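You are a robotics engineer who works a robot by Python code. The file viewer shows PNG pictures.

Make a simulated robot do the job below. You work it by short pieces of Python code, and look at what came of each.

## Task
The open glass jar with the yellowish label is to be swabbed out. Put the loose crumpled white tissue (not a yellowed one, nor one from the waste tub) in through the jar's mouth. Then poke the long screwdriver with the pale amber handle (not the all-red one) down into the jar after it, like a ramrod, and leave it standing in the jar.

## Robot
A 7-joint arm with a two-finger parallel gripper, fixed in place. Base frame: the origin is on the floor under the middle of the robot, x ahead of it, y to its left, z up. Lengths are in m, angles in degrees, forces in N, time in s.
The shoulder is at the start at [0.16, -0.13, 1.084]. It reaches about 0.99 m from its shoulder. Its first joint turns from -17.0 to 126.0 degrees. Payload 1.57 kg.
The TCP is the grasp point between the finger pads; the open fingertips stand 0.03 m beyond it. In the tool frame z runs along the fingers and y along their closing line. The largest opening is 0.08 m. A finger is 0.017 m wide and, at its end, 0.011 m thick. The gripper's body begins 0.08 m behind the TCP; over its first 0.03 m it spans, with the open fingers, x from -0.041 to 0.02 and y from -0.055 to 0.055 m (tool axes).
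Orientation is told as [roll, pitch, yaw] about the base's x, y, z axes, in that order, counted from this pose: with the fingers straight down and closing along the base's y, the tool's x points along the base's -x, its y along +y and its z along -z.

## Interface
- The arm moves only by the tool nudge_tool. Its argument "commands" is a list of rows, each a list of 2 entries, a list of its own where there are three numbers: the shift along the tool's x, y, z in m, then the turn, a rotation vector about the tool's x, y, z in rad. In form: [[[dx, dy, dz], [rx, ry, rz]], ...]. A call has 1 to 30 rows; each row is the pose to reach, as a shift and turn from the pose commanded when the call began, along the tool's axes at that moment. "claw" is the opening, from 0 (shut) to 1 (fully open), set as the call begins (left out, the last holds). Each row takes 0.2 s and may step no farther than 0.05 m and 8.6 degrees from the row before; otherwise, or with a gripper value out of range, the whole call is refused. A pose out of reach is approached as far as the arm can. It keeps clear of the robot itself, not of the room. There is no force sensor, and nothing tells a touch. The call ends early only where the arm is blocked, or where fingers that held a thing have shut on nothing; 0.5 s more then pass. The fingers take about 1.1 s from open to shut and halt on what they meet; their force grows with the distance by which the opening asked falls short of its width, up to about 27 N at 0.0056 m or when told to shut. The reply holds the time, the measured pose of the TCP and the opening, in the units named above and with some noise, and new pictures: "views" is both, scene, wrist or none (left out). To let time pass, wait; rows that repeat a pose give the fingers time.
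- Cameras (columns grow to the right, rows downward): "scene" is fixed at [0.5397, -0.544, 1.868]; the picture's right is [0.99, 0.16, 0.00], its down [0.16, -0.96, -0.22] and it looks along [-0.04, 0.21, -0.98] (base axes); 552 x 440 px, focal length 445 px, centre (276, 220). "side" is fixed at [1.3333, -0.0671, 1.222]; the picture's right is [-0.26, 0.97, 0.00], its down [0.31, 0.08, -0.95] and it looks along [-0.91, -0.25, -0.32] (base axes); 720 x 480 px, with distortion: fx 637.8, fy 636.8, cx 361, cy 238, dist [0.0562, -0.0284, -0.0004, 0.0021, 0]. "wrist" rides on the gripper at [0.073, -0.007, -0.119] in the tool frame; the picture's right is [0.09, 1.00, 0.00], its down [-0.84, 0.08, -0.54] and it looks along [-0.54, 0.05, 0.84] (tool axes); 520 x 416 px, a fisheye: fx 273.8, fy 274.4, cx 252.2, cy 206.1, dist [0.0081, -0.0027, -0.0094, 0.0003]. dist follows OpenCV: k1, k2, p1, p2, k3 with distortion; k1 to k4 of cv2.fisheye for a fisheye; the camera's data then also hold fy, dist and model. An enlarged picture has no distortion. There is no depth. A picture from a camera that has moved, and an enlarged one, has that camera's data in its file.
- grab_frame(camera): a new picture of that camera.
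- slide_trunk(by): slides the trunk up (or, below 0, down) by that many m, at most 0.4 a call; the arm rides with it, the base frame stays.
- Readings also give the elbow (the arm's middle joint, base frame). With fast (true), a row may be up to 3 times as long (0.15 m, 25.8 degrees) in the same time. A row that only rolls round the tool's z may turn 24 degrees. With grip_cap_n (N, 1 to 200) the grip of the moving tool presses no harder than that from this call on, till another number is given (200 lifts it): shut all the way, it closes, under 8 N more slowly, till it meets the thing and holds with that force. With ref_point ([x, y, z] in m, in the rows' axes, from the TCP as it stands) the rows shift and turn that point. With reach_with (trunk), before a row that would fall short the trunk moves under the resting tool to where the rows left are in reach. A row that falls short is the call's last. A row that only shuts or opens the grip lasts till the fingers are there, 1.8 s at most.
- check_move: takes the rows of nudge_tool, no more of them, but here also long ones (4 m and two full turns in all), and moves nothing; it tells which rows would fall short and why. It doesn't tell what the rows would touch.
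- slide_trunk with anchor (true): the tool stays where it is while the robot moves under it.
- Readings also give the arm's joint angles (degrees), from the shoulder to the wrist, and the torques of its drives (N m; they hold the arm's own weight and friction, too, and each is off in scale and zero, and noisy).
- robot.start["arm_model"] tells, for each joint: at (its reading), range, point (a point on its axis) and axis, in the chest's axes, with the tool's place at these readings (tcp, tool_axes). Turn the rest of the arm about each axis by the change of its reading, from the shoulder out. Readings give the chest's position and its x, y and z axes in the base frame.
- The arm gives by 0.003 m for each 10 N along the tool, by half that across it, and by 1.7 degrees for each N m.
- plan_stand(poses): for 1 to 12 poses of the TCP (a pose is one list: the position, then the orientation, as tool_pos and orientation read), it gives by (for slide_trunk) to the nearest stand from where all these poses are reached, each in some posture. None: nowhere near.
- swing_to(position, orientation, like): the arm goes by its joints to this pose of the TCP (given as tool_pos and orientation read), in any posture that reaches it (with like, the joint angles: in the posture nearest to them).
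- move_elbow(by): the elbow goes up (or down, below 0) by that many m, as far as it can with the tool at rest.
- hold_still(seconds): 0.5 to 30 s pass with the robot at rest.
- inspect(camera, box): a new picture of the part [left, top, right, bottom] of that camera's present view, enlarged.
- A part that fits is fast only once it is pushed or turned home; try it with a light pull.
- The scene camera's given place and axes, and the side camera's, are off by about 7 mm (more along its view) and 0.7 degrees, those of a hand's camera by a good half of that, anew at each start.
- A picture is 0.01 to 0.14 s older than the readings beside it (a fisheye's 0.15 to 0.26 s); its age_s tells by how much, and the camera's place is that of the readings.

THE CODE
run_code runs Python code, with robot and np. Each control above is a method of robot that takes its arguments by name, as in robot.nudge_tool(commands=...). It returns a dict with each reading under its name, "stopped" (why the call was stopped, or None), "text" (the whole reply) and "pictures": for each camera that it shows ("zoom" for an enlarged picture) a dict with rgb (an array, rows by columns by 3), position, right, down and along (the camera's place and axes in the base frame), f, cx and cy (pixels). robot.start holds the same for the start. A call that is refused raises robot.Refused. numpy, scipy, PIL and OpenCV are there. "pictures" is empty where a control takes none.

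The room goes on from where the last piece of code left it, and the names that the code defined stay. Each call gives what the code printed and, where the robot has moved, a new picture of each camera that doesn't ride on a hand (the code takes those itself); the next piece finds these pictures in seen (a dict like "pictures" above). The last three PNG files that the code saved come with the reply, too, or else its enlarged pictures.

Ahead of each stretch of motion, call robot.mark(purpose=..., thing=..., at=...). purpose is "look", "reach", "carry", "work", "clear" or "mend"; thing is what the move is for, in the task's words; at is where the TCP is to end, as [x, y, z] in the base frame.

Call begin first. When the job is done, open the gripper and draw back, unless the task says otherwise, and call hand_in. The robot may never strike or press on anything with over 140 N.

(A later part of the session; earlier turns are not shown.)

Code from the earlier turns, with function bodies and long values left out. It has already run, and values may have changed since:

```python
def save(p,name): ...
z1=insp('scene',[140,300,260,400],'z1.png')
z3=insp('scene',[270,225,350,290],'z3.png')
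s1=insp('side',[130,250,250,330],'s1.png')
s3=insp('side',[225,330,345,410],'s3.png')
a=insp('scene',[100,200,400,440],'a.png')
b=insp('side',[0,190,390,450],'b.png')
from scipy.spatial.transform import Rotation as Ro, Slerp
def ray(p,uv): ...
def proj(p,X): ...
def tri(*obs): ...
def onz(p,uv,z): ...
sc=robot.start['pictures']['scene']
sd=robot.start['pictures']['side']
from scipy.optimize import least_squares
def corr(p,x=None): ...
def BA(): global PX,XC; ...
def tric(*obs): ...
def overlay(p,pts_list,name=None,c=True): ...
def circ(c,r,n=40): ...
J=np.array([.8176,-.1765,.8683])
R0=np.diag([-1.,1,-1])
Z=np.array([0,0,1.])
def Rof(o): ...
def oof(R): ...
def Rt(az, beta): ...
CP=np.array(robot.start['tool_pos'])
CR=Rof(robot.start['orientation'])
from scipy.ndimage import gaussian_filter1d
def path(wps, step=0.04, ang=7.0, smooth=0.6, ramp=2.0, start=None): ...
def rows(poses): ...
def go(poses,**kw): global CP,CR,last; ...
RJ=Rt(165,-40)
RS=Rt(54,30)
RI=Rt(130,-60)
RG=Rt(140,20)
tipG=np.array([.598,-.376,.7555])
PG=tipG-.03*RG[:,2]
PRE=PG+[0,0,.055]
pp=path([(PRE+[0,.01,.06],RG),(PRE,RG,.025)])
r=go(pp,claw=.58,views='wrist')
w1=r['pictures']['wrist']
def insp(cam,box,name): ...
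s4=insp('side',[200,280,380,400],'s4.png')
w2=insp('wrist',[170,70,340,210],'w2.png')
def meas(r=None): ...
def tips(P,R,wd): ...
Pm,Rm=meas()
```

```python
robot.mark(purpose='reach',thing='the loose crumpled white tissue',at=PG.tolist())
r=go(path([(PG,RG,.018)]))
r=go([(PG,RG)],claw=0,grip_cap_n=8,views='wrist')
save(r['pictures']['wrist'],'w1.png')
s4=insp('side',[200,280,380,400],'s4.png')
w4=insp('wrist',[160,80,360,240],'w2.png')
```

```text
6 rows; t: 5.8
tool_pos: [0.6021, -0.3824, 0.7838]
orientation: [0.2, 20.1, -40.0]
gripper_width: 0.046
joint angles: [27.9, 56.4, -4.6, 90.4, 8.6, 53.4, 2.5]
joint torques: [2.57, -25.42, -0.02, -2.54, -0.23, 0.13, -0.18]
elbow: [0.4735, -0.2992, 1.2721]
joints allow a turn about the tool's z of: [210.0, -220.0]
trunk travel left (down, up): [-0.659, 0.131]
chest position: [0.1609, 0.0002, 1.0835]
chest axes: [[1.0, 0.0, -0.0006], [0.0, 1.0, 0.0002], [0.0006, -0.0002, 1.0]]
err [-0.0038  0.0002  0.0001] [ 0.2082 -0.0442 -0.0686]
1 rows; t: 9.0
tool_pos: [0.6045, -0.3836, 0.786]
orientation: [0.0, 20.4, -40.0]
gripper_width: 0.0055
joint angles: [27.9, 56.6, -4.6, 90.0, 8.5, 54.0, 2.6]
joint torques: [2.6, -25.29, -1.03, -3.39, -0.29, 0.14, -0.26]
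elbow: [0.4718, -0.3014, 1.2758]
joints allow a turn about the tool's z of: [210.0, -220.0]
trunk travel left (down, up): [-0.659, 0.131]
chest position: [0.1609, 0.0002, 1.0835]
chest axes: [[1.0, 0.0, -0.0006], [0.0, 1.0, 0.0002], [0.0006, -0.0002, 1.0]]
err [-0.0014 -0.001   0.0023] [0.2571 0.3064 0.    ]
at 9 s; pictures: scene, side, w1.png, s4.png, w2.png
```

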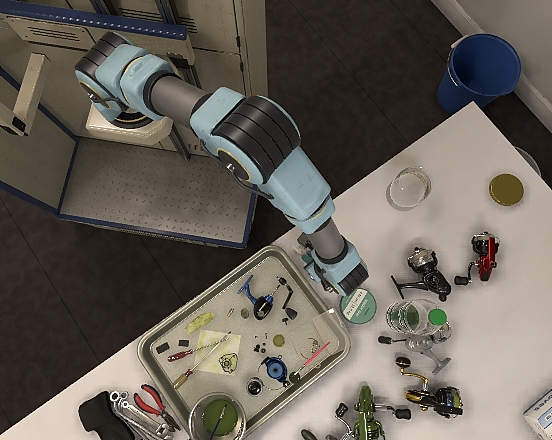

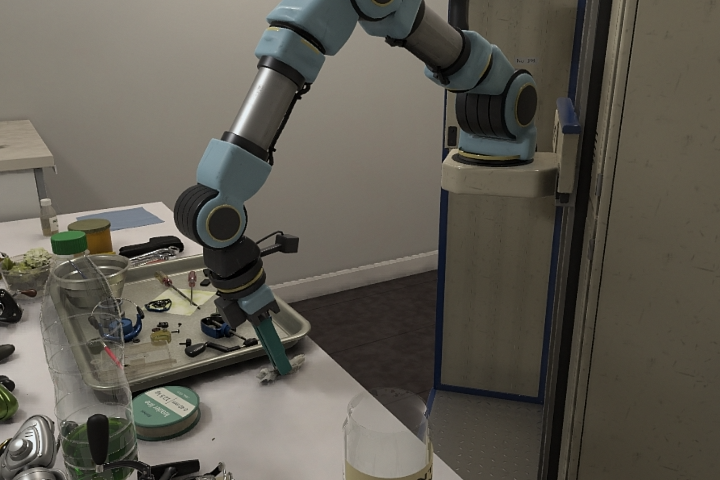

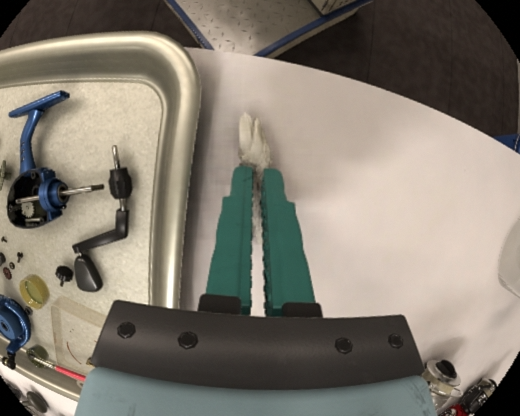

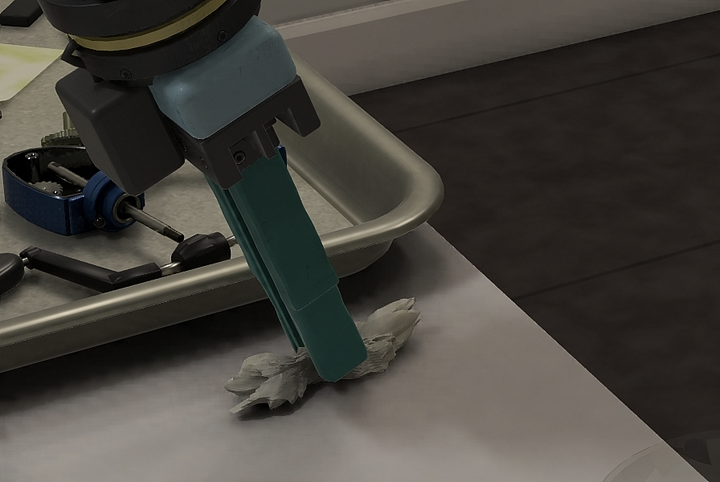

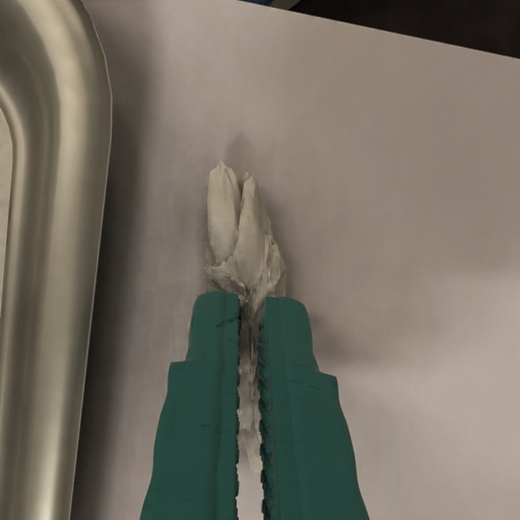

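```python
RJ=Rt(160,-42)
dJ=np.array([np.cos(np.radians(160)),np.sin(np.radians(160)),0])
tipJ=J-.001*dJ
PJ1=tipJ+[0,0,.07]-.027*RJ[:,2]
PJ2=tipJ+[0,0,-.012]-.027*RJ[:,2]
pp=path([(PG+[-.003,.003,.06],RG,.02),(np.array([.70,-.27,.975]),Rt(151,-16),.035),(PJ1+[-.012,-.01,.012],RJ,.03),(PJ1,RJ,.02)])
print(robot.check_move(commands=rows(pp))['text'])
robot.mark(purpose='carry',thing='the loose crumpled white tissue',at=PJ2.tolist())
r=go(pp,views='wrist')
w5=insp('wrist',[140,30,380,230],'w5.png')
s5=insp('side',[270,290,520,480],'s5.png')
z5=insp('scene',[360,130,470,225],'z5.png')
```

```text
every row is in reach
16 rows; t: 13.8
tool_pos: [0.8006, -0.1708, 0.9595]
orientation: [0.0, -42.1, -20.3]
gripper_width: 0.0054
joint angles: [9.9, 35.1, 14.5, 110.1, -105.2, 21.7, 117.6]
joint torques: [3.02, -20.29, 2.55, -3.57, -0.59, 0.14, -0.22]
elbow: [0.4192, -0.1638, 1.3917]
joints allow a turn about the tool's z of: [60.0, -320.0]
trunk travel left (down, up): [-0.659, 0.131]
chest position: [0.1609, 0.0006, 1.0835]
chest axes: [[1.0, 0.0001, -0.0006], [-0.0001, 1.0, -0.0001], [0.0006, 0.0001, 1.0]]
err [-0.001  -0.0001  0.0011] [-0.0344 -0.0939 -0.3   ]
at 14 s; pictures: scene, side, w5.png, s5.png, z5.png
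```

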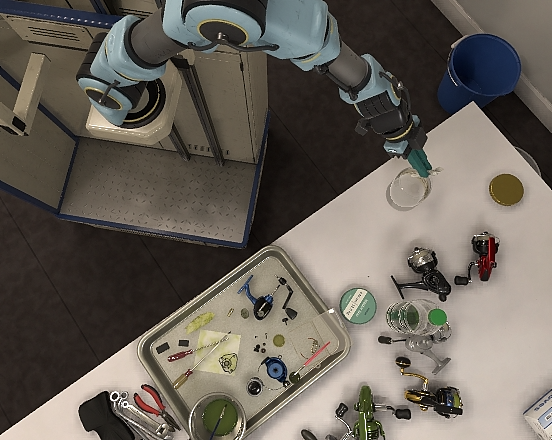

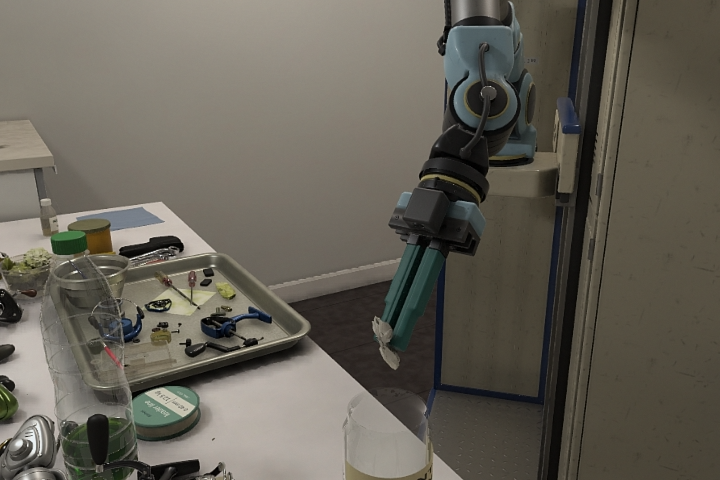

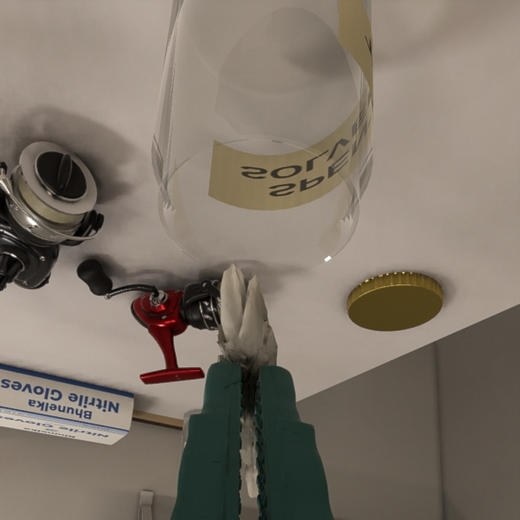

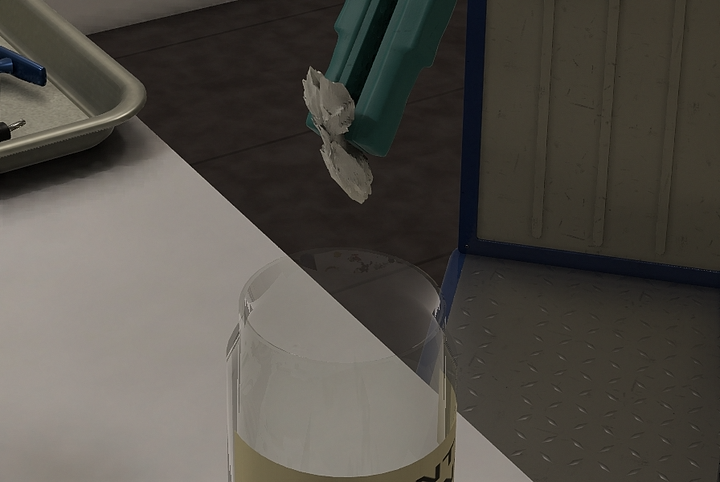

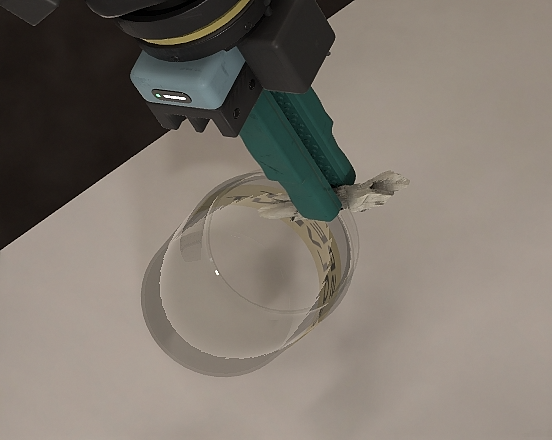

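```python
Ae=tric((w5,(234,263)),(s5,(361,203)),(z5,(260,210)));Be=tric((s5,(311,68)),(z5,(408,182)))
print(Ae,Be,Ae[0]-J,Be[0]-J)
overlay(w5,[circ(J,.038),tips(*meas(),.0054)],'o1.png')
def fingerpts(P,R,wd):
    o=[]
    for z in np.arange(-.08,.0301,.002):
        th=.011 if z>.005 else .017; hw=.0095 if z>.005 else .012
        for s in(-1,1):
            for dx in np.linspace(-hw,hw,5):
                for dy in np.linspace(0,th,4): o.append([dx,s*(wd/2+dy),z])
    return P+np.array(o)@R.T
def rimclear(P,R,wd):
    F=fingerpts(P,R,wd)-J;rr=np.hypot(F[:,0],F[:,1])
    return np.min(np.where(F[:,2]>0,np.hypot(rr-.036,F[:,2]),.036-rr))
for dz in(0,-.005,-.01,-.015):
    for sh in (0,.003):
        print(dz,sh,[round(rimclear(J-sh*dJ+[0,0,dz]-.027*RJ[:,2],RJ,wd),4) for wd in(.006,.028,.034,.04)])
```

```text
(array([ 0.7965, -0.1752,  0.9007]), [0.0023, 0.002, 0.0006]) (array([ 0.8416, -0.1812,  0.9766]), [0.0017, 0.0017]) [-0.0211  0.0013  0.0324] [ 0.024  -0.0047  0.1083]
0 0 [np.float64(0.0101), np.float64(0.0072), np.float64(0.0049), np.float64(0.0024)]
0 0.003 [np.float64(0.0113), np.float64(0.0086), np.float64(0.006), np.float64(0.0034)]
-0.005 0 [np.float64(0.0061), np.float64(0.0042), np.float64(0.0028), np.float64(0.0006)]
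-0.005 0.003 [np.float64(0.0079), np.float64(0.0044), np.float64(0.0041), np.float64(0.0019)]
-0.01 0 [np.float64(0.0032), np.float64(-0.0034), np.float64(-0.0058), np.float64(-0.0083)]
-0.01 0.003 [np.float64(0.0051), np.float64(-0.0016), np.float64(-0.0041), np.float64(-0.0067)]
-0.015 0 [np.float64(0.0002), np.float64(-0.006), np.float64(-0.0083), np.float64(-0.0106)]
-0.015 0.003 [np.float64(0.0022), np.float64(-0.004), np.float64(-0.0064), np.float64(-0.0088)]
at 14 s; pictures: o1.png
```

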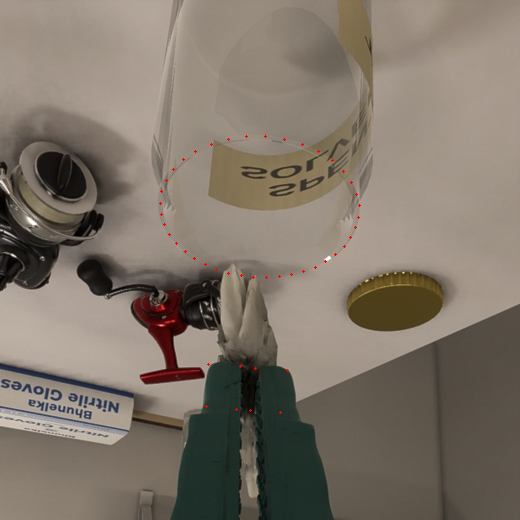

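```python
PJ2=J-.001*dJ+[0,0,.002]-.027*RJ[:,2]
robot.mark(purpose='carry',thing='the loose crumpled white tissue',at=PJ2.tolist())
r=go(path([(PJ2,RJ,.02)]))
robot.mark(purpose='clear',thing='the loose crumpled white tissue',at=PJ2.tolist())
r=go([(PJ2,RJ)],claw=.46,views='wrist')
w6=insp('wrist',[140,30,380,230],'w5.png')
s6=insp('side',[270,290,520,480],'s5.png')
z6=insp('scene',[360,130,470,225],'z5.png')
```

```text
6 rows; t: 15.3
tool_pos: [0.7997, -0.17, 0.8893]
orientation: [0.0, -42.1, -20.3]
gripper_width: 0.0053
joint angles: [13.3, 43.7, 18.9, 110.5, -121.9, 27.9, 132.0]
joint torques: [3.0, -22.71, 2.48, -3.3, -0.62, 0.31, -0.23]
elbow: [0.4595, -0.1857, 1.3514]
joints allow a turn about the tool's z of: [100.0, -350.0]
trunk travel left (down, up): [-0.659, 0.131]
chest position: [0.161, 0.0005, 1.0835]
chest axes: [[1.0, 0.0, -0.0006], [0.0, 1.0, -0.0001], [0.0006, 0.0001, 1.0]]
err [-0.0019  0.0007 -0.0011] [-0.0344 -0.0939 -0.3   ]
1 rows; t: 16.1
tool_pos: [0.8002, -0.17, 0.8895]
orientation: [0.0, -41.9, -20.3]
gripper_width: 0.036
joint angles: [13.2, 43.8, 18.8, 110.4, -121.7, 27.8, 131.7]
joint torques: [2.63, -22.59, 2.81, -3.21, -0.65, 0.24, -0.22]
elbow: [0.4595, -0.1857, 1.3514]
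joints allow a turn about the tool's z of: [100.0, -350.0]
trunk travel left (down, up): [-0.659, 0.131]
chest position: [0.161, 0.0005, 1.0835]
chest axes: [[1.0, 0.0, -0.0006], [0.0, 1.0, -0.0001], [0.0006, 0.0001, 1.0]]
err [-0.0014  0.0007 -0.0009] [ 0.0344  0.0939 -0.3   ]
at 16 s; pictures: scene, side, w5.png, s5.png, z5.png
```

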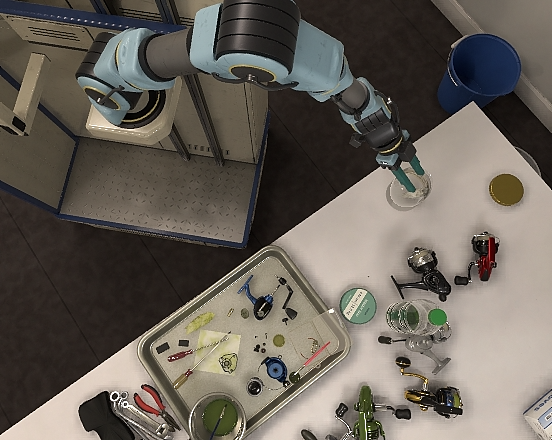

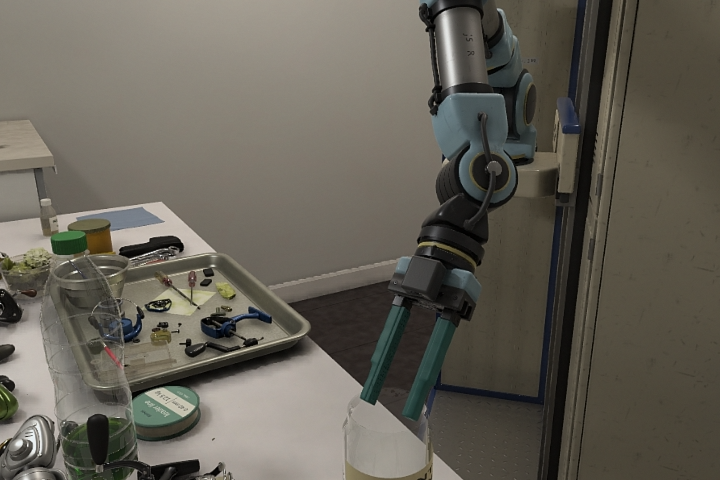

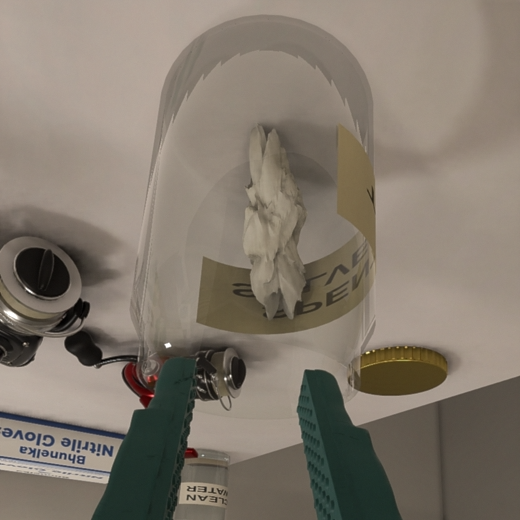

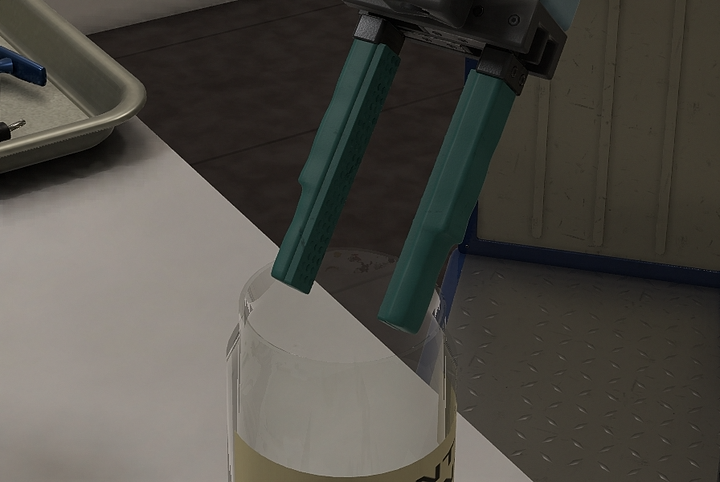

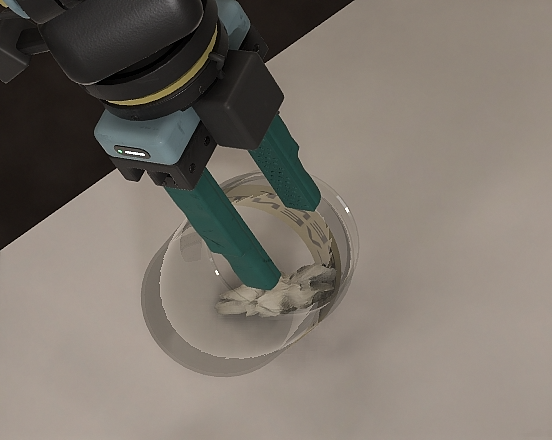

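```python
print('tissue in jar',tric((w6,(258,124)),(z6,(216,308))),tric((w6,(290,320)),(z6,(335,272))))
butt=np.array([.3373,-.731,.7621]);atip=np.array([.443,-.5853,.7539])
dS=(atip-butt)/np.linalg.norm(atip-butt);azS=np.degrees(np.arctan2(dS[1],dS[0]));print(azS)
RS=Rt(azS,33)
tipS=butt+.027*dS;tipS[2]=.7585
PS=tipS-.03*RS[:,2]
PRS=PS+[0,0,.055]
pp=path([(PJ2+[0,0,.05]+.025*dJ,RJ,.028),(np.array([.57,-.43,.98]),Rt(112,0),.042),(PRS+[.012,.015,.06],Rt(azS+3,32),.042),(PRS,RS,.025)],ang=7.5)
print(len(pp),robot.check_move(commands=rows(pp))['text'])
print('amber lidded jar',onz(corr(b),(166,110),.75))
```

```text
tissue in jar (array([ 0.8168, -0.1789,  0.7512]), [0.0001, 0.0001]) (array([ 0.8601, -0.1711,  0.8188]), [0.0002, 0.0002])
54.040493168374276
24 every row is in reach
amber lidded jar [ 0.2209 -0.963   0.75  ]
at 16 s; pictures: scene, side
```

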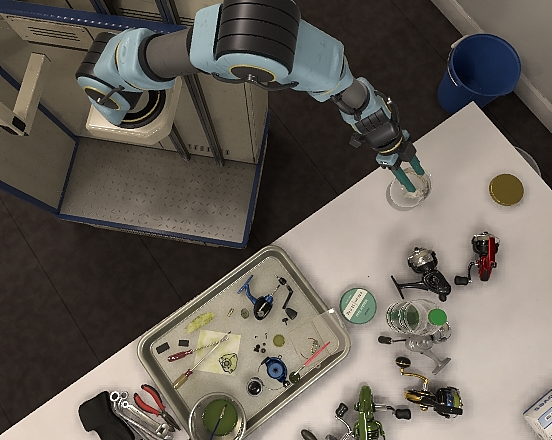

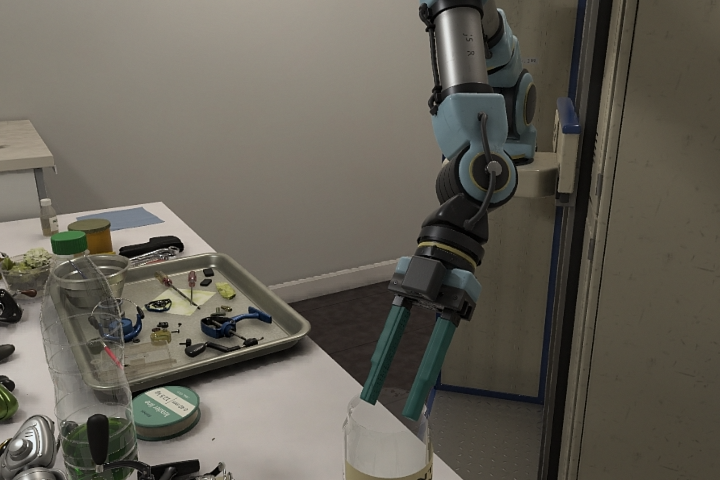

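```python
robot.mark(purpose='reach',thing='the long screwdriver with the pale amber handle',at=PS.tolist())
r=go(pp,views='wrist')
w7=insp('wrist',[130,0,400,230],'w7.png')
s7=insp('side',[110,220,260,320],'s7.png')
z7=insp('scene',[370,150,460,225],'z7.png')
```

```text
24 rows; t: 21.7
tool_pos: [0.3404, -0.7231, 0.839]
orientation: [0.0, 33.1, -125.9]
gripper_width: 0.036
joint angles: [92.5, 69.6, 25.7, 58.4, -0.1, 77.6, 47.9]
joint torques: [2.72, -30.1, 5.08, -3.64, 0.33, 0.12, -0.22]
elbow: [0.1602, -0.5219, 1.193]
joints allow a turn about the tool's z of: [140.0, -250.0]
trunk travel left (down, up): [-0.659, 0.131]
chest position: [0.161, -0.0017, 1.0826]
chest axes: [[1.0, 0.0, -0.0002], [0.0, 1.0, 0.0007], [0.0002, -0.0007, 1.0]]
err [-0.0031 -0.0007  0.0003] [ 0.081  -0.0587  0.0595]
at 22 s; pictures: scene, side, w7.png, s7.png, z7.png
```

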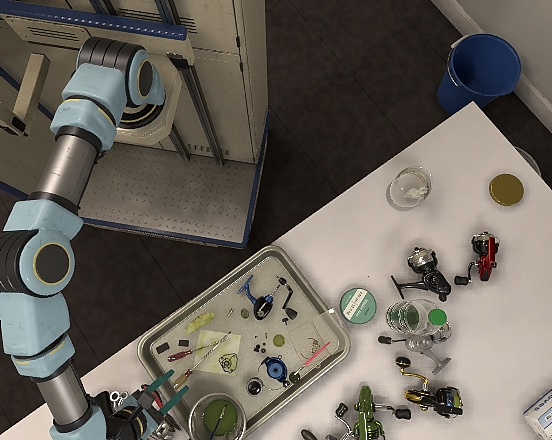

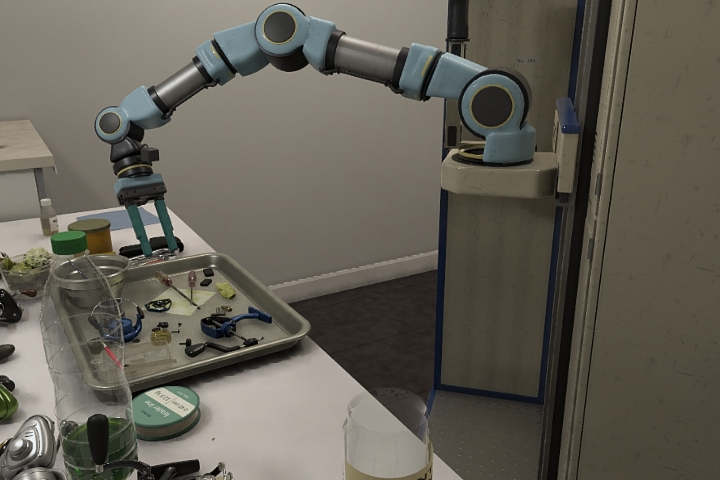

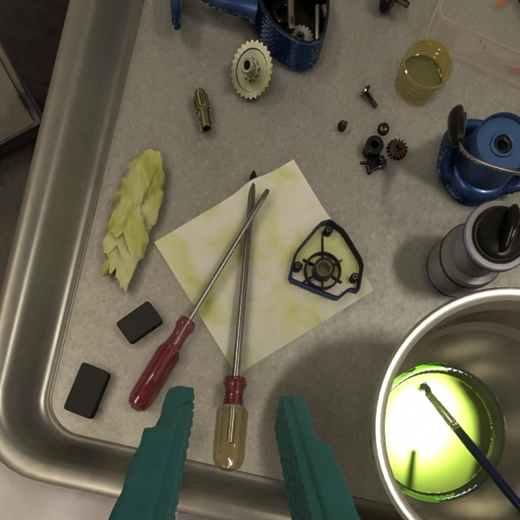

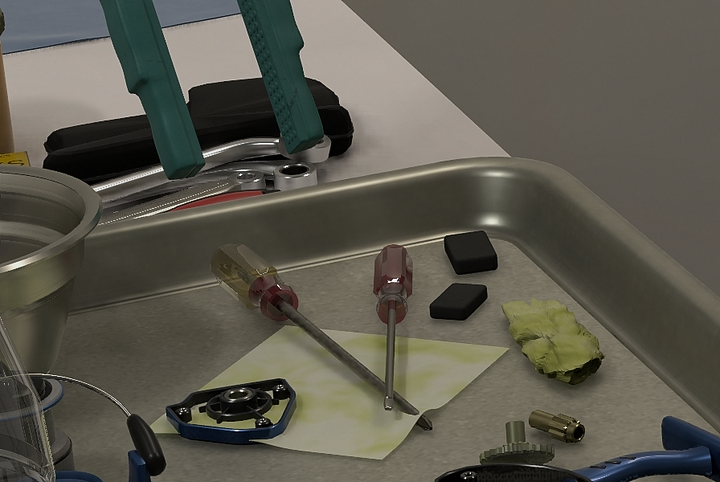

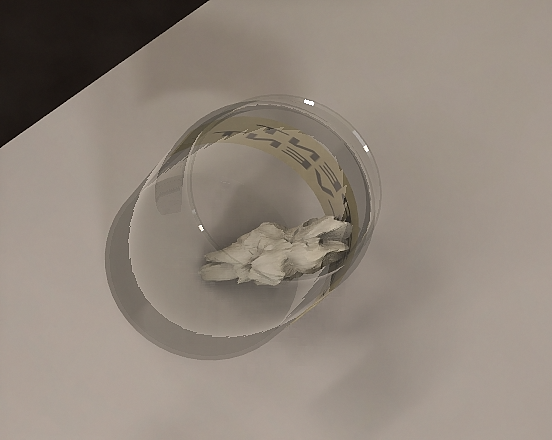

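```python
wf=r['pictures']['wrist'];wf['cam']='wrist'
u,v=proj(corr(wf),atip-.02*dS)[0]
w8=insp('wrist',[u-44,v-35,u+44,v+35],'w8.png')
u,v=proj(corr(wf),butt+.025*dS)[0]
w9=insp('wrist',[u-60,v-48,u+60,v+48],'w9.png')
print('tip',tric((w7,(254,170)),(s1,(420,356))),tric((w7,(254,170)),(s1,(420,356)),(z1,(411,139))))
print('neck',tric((w7,(235.5,378)),(s1,(231,201))))
print('butt',tric((w7,(228,470)),(s1,(162,143))))
print('pTL',tric((w7,(154,243)),(s1,(517,254))),'pBL',tric((w7,(240,374)),(s1,(235,226))),'pBR',tric((w7,(373,290)),(s1,(62,362))))
overlay(s7,[tips(*meas(),.036),tips(PS,RS,.036)],'o1.png');overlay(w9,[tips(*meas(),.036),tips(PS,RS,.036),[butt,butt+.027*dS,butt+.053*dS]],'w9.png')
```

```text
tip (array([ 0.4413, -0.5869,  0.7523]), [0.0009, 0.0009]) (array([ 0.4419, -0.5861,  0.7521]), [0.0013, 0.0009, 0.0009])
neck (array([ 0.3657, -0.6904,  0.7582]), [0.0001, 0.0001])
butt (array([ 0.3337, -0.7341,  0.7603]), [0.0004, 0.0004])
pTL (array([ 0.3664, -0.5944,  0.7513]), [0.0005, 0.0005]) pBL (array([ 0.3698, -0.6883,  0.7516]), [0.001, 0.001]) pBR (array([ 0.4675, -0.6857,  0.7507]), [0.0013, 0.0013])
at 22 s; pictures: w8.png, o1.png, w9.png
```

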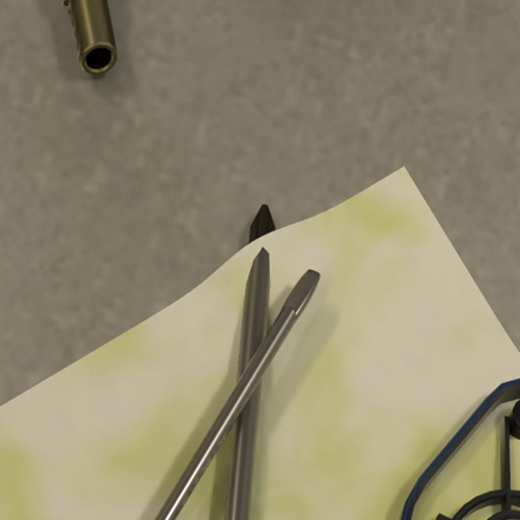

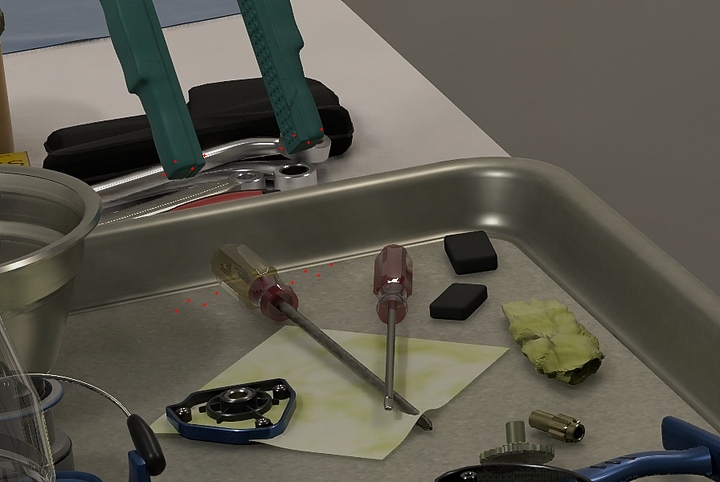

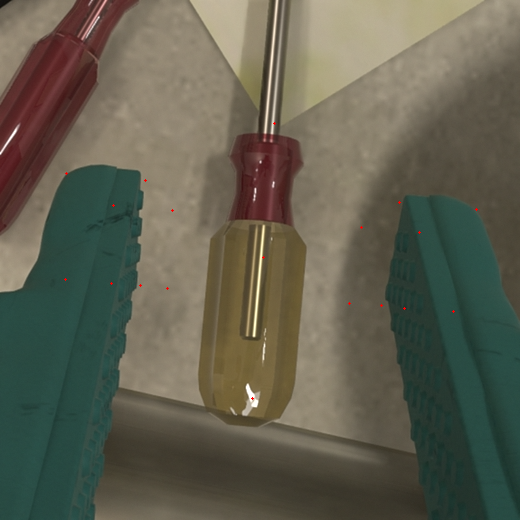

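```python
o,d=ray(corr(s4),(200,309));nrm=RG[:,1];p0=np.array([.5941,-.4263,0])-.003*nrm
print('rim top',o+d*((p0-o)@nrm)/(d@nrm))
butt=np.array([.3342,-.7337,.7603]);atip=np.array([.4417,-.5865,.7523])
dS=(atip-butt)/np.linalg.norm(atip-butt);azS=np.degrees(np.arctan2(dS[1],dS[0]));print(azS)
tipS=butt+.026*dS;tipS[2]=.7575
PS=tipS-.03*RS[:,2]+[.001,0,0]
robot.mark(purpose='reach',thing='the long screwdriver with the pale amber handle',at=PS.tolist())
r=go(path([(PS+[0,0,.015],RS,.02),(PS,RS,.012)]))
s8=insp('side',[110,220,260,320],'s8.png')
w10=insp('wrist',[180,110,340,240],'w10.png')
```

```text
rim top [ 0.5898 -0.4266  0.7643]
53.85938486189205
6 rows; t: 23.1
tool_pos: [0.3396, -0.7247, 0.7828]
orientation: [0.0, 33.1, -125.9]
gripper_width: 0.036
joint angles: [92.2, 75.8, 25.9, 54.5, -2.0, 75.7, 46.9]
joint torques: [2.42, -30.64, 4.83, -3.95, 0.23, 0.1, -0.19]
elbow: [0.1634, -0.5287, 1.1503]
joints allow a turn about the tool's z of: [140.0, -240.0]
trunk travel left (down, up): [-0.659, 0.131]
chest position: [0.161, -0.0017, 1.0825]
chest axes: [[1.0, 0.0, -0.0002], [0.0, 1.0, 0.0008], [0.0002, -0.0008, 1.0]]
err [-0.0013  0.0012  0.0001] [ 0.081  -0.0587  0.0595]
at 23 s; pictures: scene, side, s8.png, w10.png
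```

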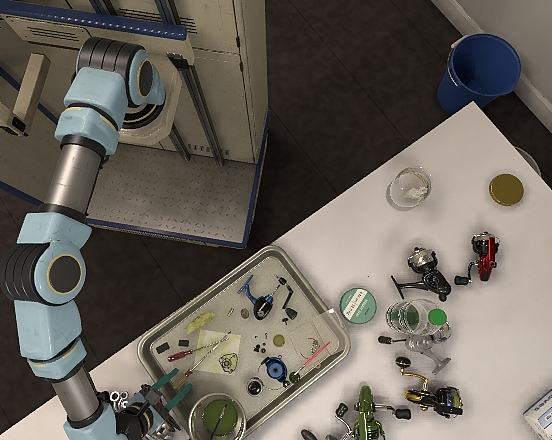

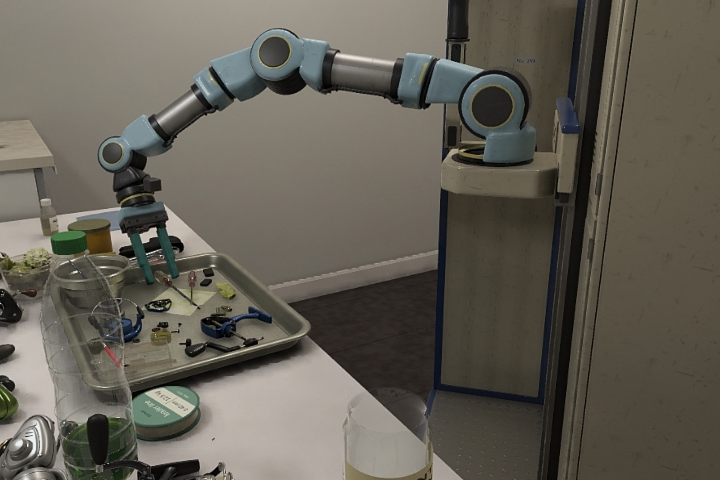

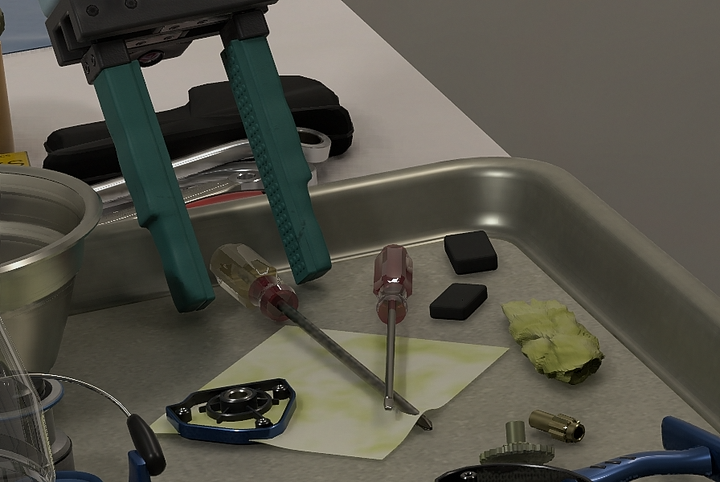

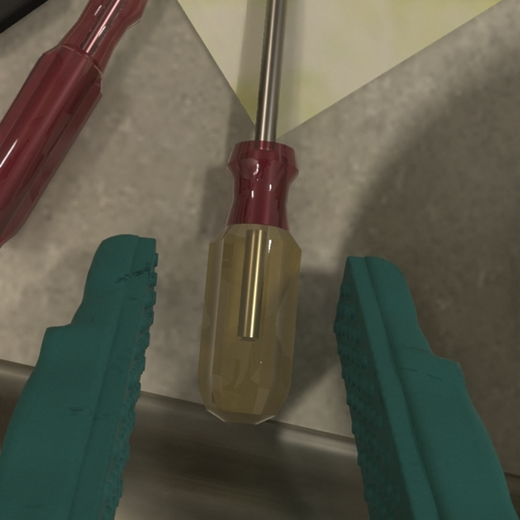

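```python
r=go([(PS,RS)],claw=0,grip_cap_n=27)
s8=insp('side',[110,220,260,320],'s8.png')
w11=insp('wrist',[130,0,400,230],'w11.png')
# height of the rim behind the butt
o1,d1=ray(corr(z1),(75,320));o2,d2=ray(corr(z1),(150,425));n=np.cross(d1,d2)
o,d=ray(corr(s1),(250,66));print('rim',o+d*((o1-o)@n)/(d@n))
```

```text
1 rows; t: 23.9
tool_pos: [0.3396, -0.7242, 0.7829]
orientation: [0.0, 33.1, -125.9]
gripper_width: 0.0169
joint angles: [92.2, 75.8, 25.9, 54.7, -2.0, 75.6, 46.9]
joint torques: [2.46, -29.98, 4.84, -4.02, 0.22, 0.22, -0.17]
elbow: [0.162, -0.5259, 1.1521]
joints allow a turn about the tool's z of: [140.0, -240.0]
trunk travel left (down, up): [-0.659, 0.131]
chest position: [0.161, -0.0017, 1.0825]
chest axes: [[1.0, 0.0, -0.0002], [0.0, 1.0, 0.0008], [0.0002, -0.0008, 1.0]]
err [-0.0013  0.0017  0.0002] [ 0.081  -0.0587  0.0595]
rim [ 0.3034 -0.7184  0.777 ]
at 24 s; pictures: scene, side, s8.png, w11.png
```

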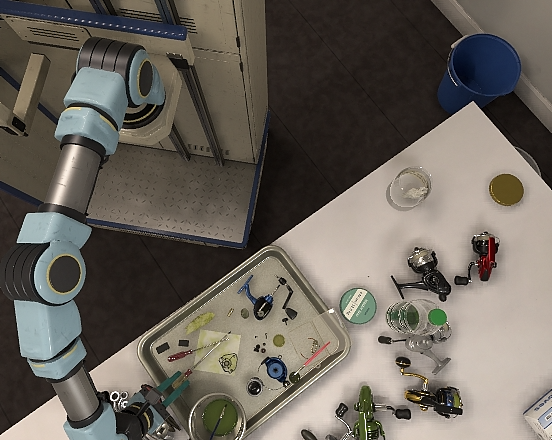

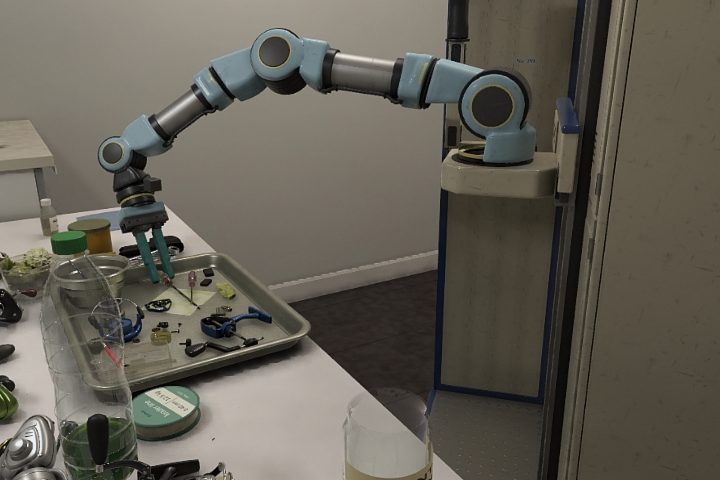

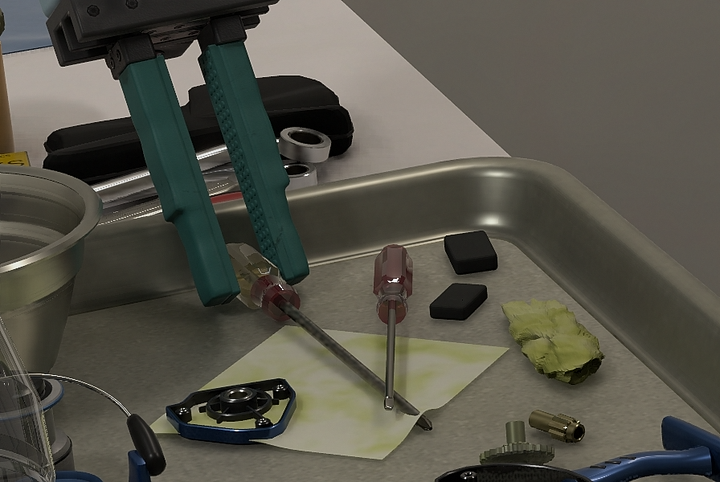

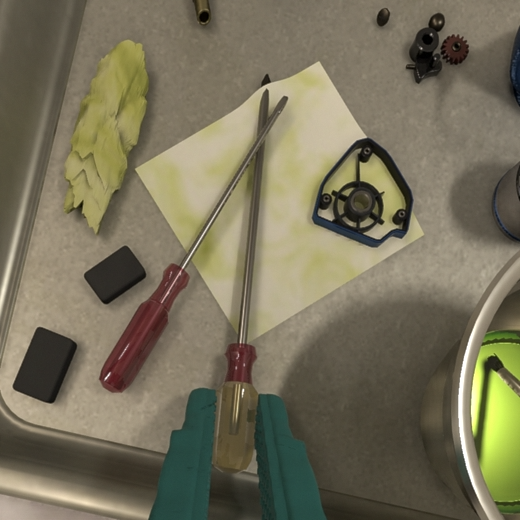

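```python
Pm,Rm=meas()
tipT=Rm.T@(atip-Pm);buttT=Rm.T@(butt-Pm);axT=(tipT-buttT)/np.linalg.norm(tipT-buttT);print(tipT,buttT,axT)
az0=54.040493168374276
tipC=CP+CR@tipT
poses=[]
for an,s in [(1.2,0),(3.6,0),(6.2,0.0005),(8.6,.002),(10,.006),(10.3,.013),(10.3,.021),(10.3,.029),(10.3,.037),(10.3,.044),(10.3,.048)]:
    R=Rt(az0,33-an);poses.append((tipC-s*(R@axT)-R@tipT,R))
robot.mark(purpose='carry',thing='the long screwdriver with the pale amber handle',at=poses[-1][0].tolist())
r=go(poses)
s9=insp('side',[110,220,260,320],'s8.png')
w12=insp('wrist',[130,0,400,230],'w11.png')
```

```text
[0.1269 0.002  0.1192] [-0.0214  0.0012  0.013 ] [0.813  0.0042 0.5823]
11 rows; t: 26.4
tool_pos: [0.3163, -0.7562, 0.8243]
orientation: [0.0, 22.5, -125.8]
gripper_width: 0.0169
joint angles: [91.3, 69.2, 22.3, 57.0, -5.0, 71.7, 48.1]
joint torques: [2.27, -29.48, 4.36, -3.16, 0.15, 0.14, -0.16]
elbow: [0.1672, -0.5178, 1.1946]
joints allow a turn about the tool's z of: [140.0, -240.0]
trunk travel left (down, up): [-0.659, 0.131]
chest position: [0.1609, -0.0017, 1.0825]
chest axes: [[1.0, 0.0, -0.0002], [0.0, 1.0, 0.0008], [0.0002, -0.0008, 1.0]]
err [-0.0019  0.0008  0.0008] [-0.162   0.1172  0.1595]
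at 26 s; pictures: scene, side, s8.png, w11.png
```

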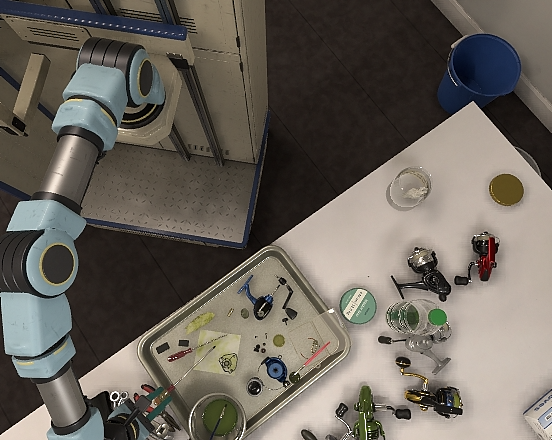

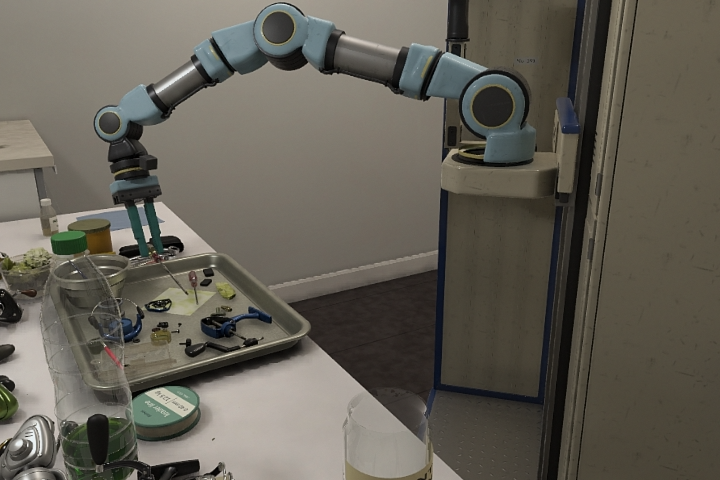

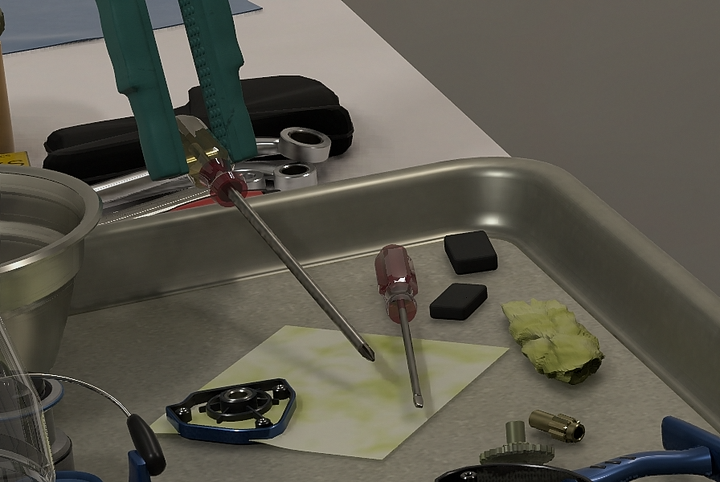

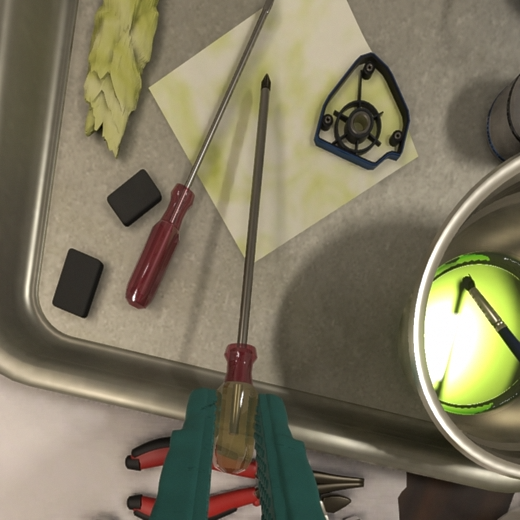

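```python
AM=robot.start['arm_model'];CH=np.array([.1609,0,1.0834])
def fk(q):
    Tm=np.eye(4);pts=[]
    for i in range(7):
        ax=np.array(AM['axis'][i]);p=np.array(AM['point'][i]);pts.append(Tm[:3,:3]@p+Tm[:3,3]+CH)
        R=Ro.from_rotvec(ax/np.linalg.norm(ax)*np.radians(q[i]-AM['at'][i])).as_matrix()
        M=np.eye(4);M[:3,:3]=R;M[:3,3]=p-R@p;Tm=Tm@M
    return Tm[:3,:3]@AM['tcp']+Tm[:3,3]+CH,Tm[:3,:3]@np.array(AM['tool_axes']).T,pts
def ik(P,R,q0):
    def f(q):
        p,r_,_=fk(q);return np.r_[(p-P)*1000,np.degrees(Ro.from_matrix(r_.T@R).as_rotvec())*10,(q-q0)*.02]
    return least_squares(f,np.array(q0,float)).x
bV=-np.degrees(np.arctan2(axT[0],axT[2]));print(bV)
def tp(tip,R): return np.array(tip)-R@tipT
poke=np.array([.829,-.177,0])
def carry(az):
    RV=Rt(az,bV);Rmid=Rt((az0+az)/2,-22)
    return path([(CP+[.004,.004,.07],Rt(az0,21),.03),(np.array([.56,-.47,1.03]),Rmid,.042),(tp(poke+[-.012,-.014,.915],RV),RV,.042),(tp(poke+[0,0,.89],RV),RV,.02)],ang=7),RV
for az in(110,125,140,155,170):
    pp,RV=carry(az);q=last['joint angles']
    mx=0
    for P,R in pp:
        q2=ik(P,R,q);mx=max(mx,np.abs(q2-q).max());q=q2
    print(az,len(pp),q.round(),round(mx))
    low=(tp(poke+[0,0,.758],RV),RV);q=ik(*low,q);print('   low',q.round())
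    for an in(-21,12):
        RL=Ro.from_euler('y',an,degrees=True).as_matrix()@RV;ln=(tp(poke+[0,0,.758],RL),RL)
        print('   lean',an,ik(*ln,q).round(),robot.check_move(commands=rows(pp+[low,ln]))['text'])
print(np.array([P+R@tipT for P,R in pp]))
```

```text
-54.38689133859319
110 25 [ -2.  43.  18.  82. -72.  74. 119.] 10
   low [ -4.  54.  15.  85. -78.  69. 132.]
   lean -21 [ -6.  49.  14. 107. -97.  69. 173.] every row is in reach
   lean 12 [ -3.  61.  18.  67. -71.  77. 111.] every row is in reach
125 25 [  2.  37.  21.  95. -81.  62. 119.] 10
   low [ -0.  49.  17.  97. -92.  59. 135.]
   lean -21 [  -1.   49.   17.  116. -115.   71.  176.] every row is in reach
   lean 12 [  2.  54.  22.  82. -80.  64. 110.] every row is in reach
140 25 [  8.  32.  23. 105. -92.  48. 119.] 10
   low [   6.   45.   21.  107. -109.   52.  138.]
   lean -21 [   7.   50.   22.  123. -135.   76.  175.] every row is in reach
   lean 12 [ 10.  50.  27.  93. -91.  53. 109.] every row is in reach
155 25 [  16.   28.   26.  111. -108.   35.  120.] 10
   low [  17.   44.   28.  114. -129.   46.  140.]
   lean -21 [  19.   52.   28.  129. -155.   80.  167.] every row is in reach
   lean 12 [  18.   47.   31.  100. -102.   41.  107.] every row is in reach
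170 26 [  31.   28.   36.  114. -127.   25.  123.] 14
   low [  32.   47.   39.  117. -147.   41.  135.]
   lean -21 [  37.   58.   39.  131. -176.   77.  150.] would fall short: row 28 (row 28: joint 5 at its end (1 is at the shoulder); short by 0.027 m and 11.0 degrees; another posture of the arm reaches the last pose; with reach_with the robot looks for a place from which the rows are in reach)
   lean 12 [  25.   46.   33.  103. -112.   26.  103.] every row is in reach
[[ 0.4157 -0.626   0.7659]
 [ 0.4164 -0.6253  0.7834]
 [ 0.4181 -0.6229  0.8091]
 [ 0.4232 -0.6089  0.8262]
 [ 0.4326 -0.5816  0.8312]
 [ 0.4425 -0.5536  0.8338]
 [ 0.4525 -0.5276  0.8366]
 [ 0.4627 -0.5038  0.8397]
 [ 0.4732 -0.4819  0.8433]
 [ 0.4843 -0.4619  0.8476]
 [ 0.4962 -0.4438  0.8527]
 [ 0.509  -0.4273  0.8587]
 [ 0.5231 -0.4121  0.8656]
 [ 0.5416 -0.3958  0.8715]
 [ 0.5665 -0.3759  0.8749]
 [ 0.5939 -0.3549  0.8778]
 [ 0.6223 -0.3336  0.8812]
 [ 0.6518 -0.312   0.8852]
 [ 0.6822 -0.29    0.8897]
 [ 0.7135 -0.2674  0.8948]
 [ 0.7455 -0.2441  0.9005]
 [ 0.7781 -0.2202  0.9067]
 [ 0.8072 -0.1979  0.9099]
 [ 0.8226 -0.1841  0.9016]
 [ 0.828  -0.1781  0.892 ]
 [ 0.829  -0.177   0.89  ]]
at 26 s; pictures: scene, side
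```

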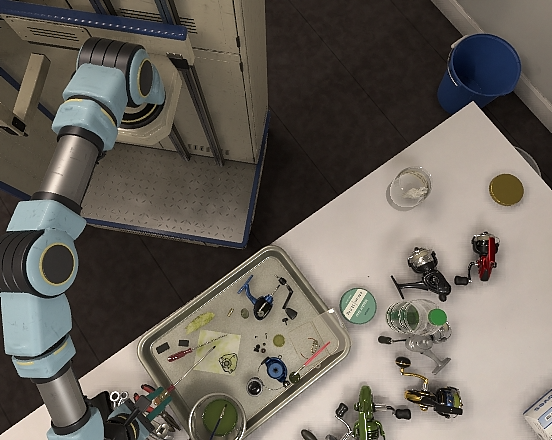

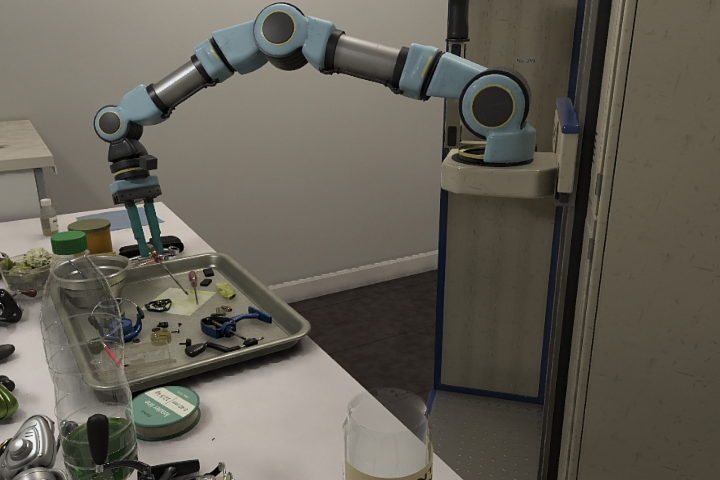

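```python
az=135;RV=Rt(az,bV)
pp=path([(CP+[.004,.004,.08],Rt(az0,21),.03),(np.array([.56,-.47,1.045]),Rt((az0+az)/2,-22),.042),(tp(poke+[-.012,-.014,.915],RV),RV,.042),(tp(poke+[0,0,.888],RV),RV,.02)],ang=7)
print(robot.check_move(commands=rows(pp))['text'])
robot.mark(purpose='carry',thing='the long screwdriver with the pale amber handle',at=pp[-1][0].tolist())
r=go(pp,views='wrist')
wf=r['pictures']['wrist'];wf['cam']='wrist'
w13=insp('wrist',[170,0,370,160],'w13.png')
s13=insp('side',[220,150,580,480],'s13.png')
z13=insp('scene',[370,150,460,225],'z13.png')
```

```text
every row is in reach
25 rows; t: 32.5
tool_pos: [0.8097, -0.1638, 1.0636]
orientation: [0.0, -54.4, -44.9]
gripper_width: 0.0168
joint angles: [6.8, 32.7, 23.2, 102.2, -88.8, 53.0, 118.9]
joint torques: [3.01, -22.12, 2.14, -4.17, -1.3, 0.12, -0.15]
elbow: [0.4054, -0.143, 1.4031]
joints allow a turn about the tool's z of: [50.0, -290.0]
trunk travel left (down, up): [-0.659, 0.131]
chest position: [0.1606, -0.0, 1.0828]
chest axes: [[1.0, 0.0, -0.0006], [0.0, 1.0, -0.0002], [0.0006, 0.0002, 1.0]]
err [-0.0016 -0.0017  0.003 ] [-0.0093 -0.0093  0.1   ]
at 32 s; pictures: scene, side, w13.png, s13.png, z13.png
```

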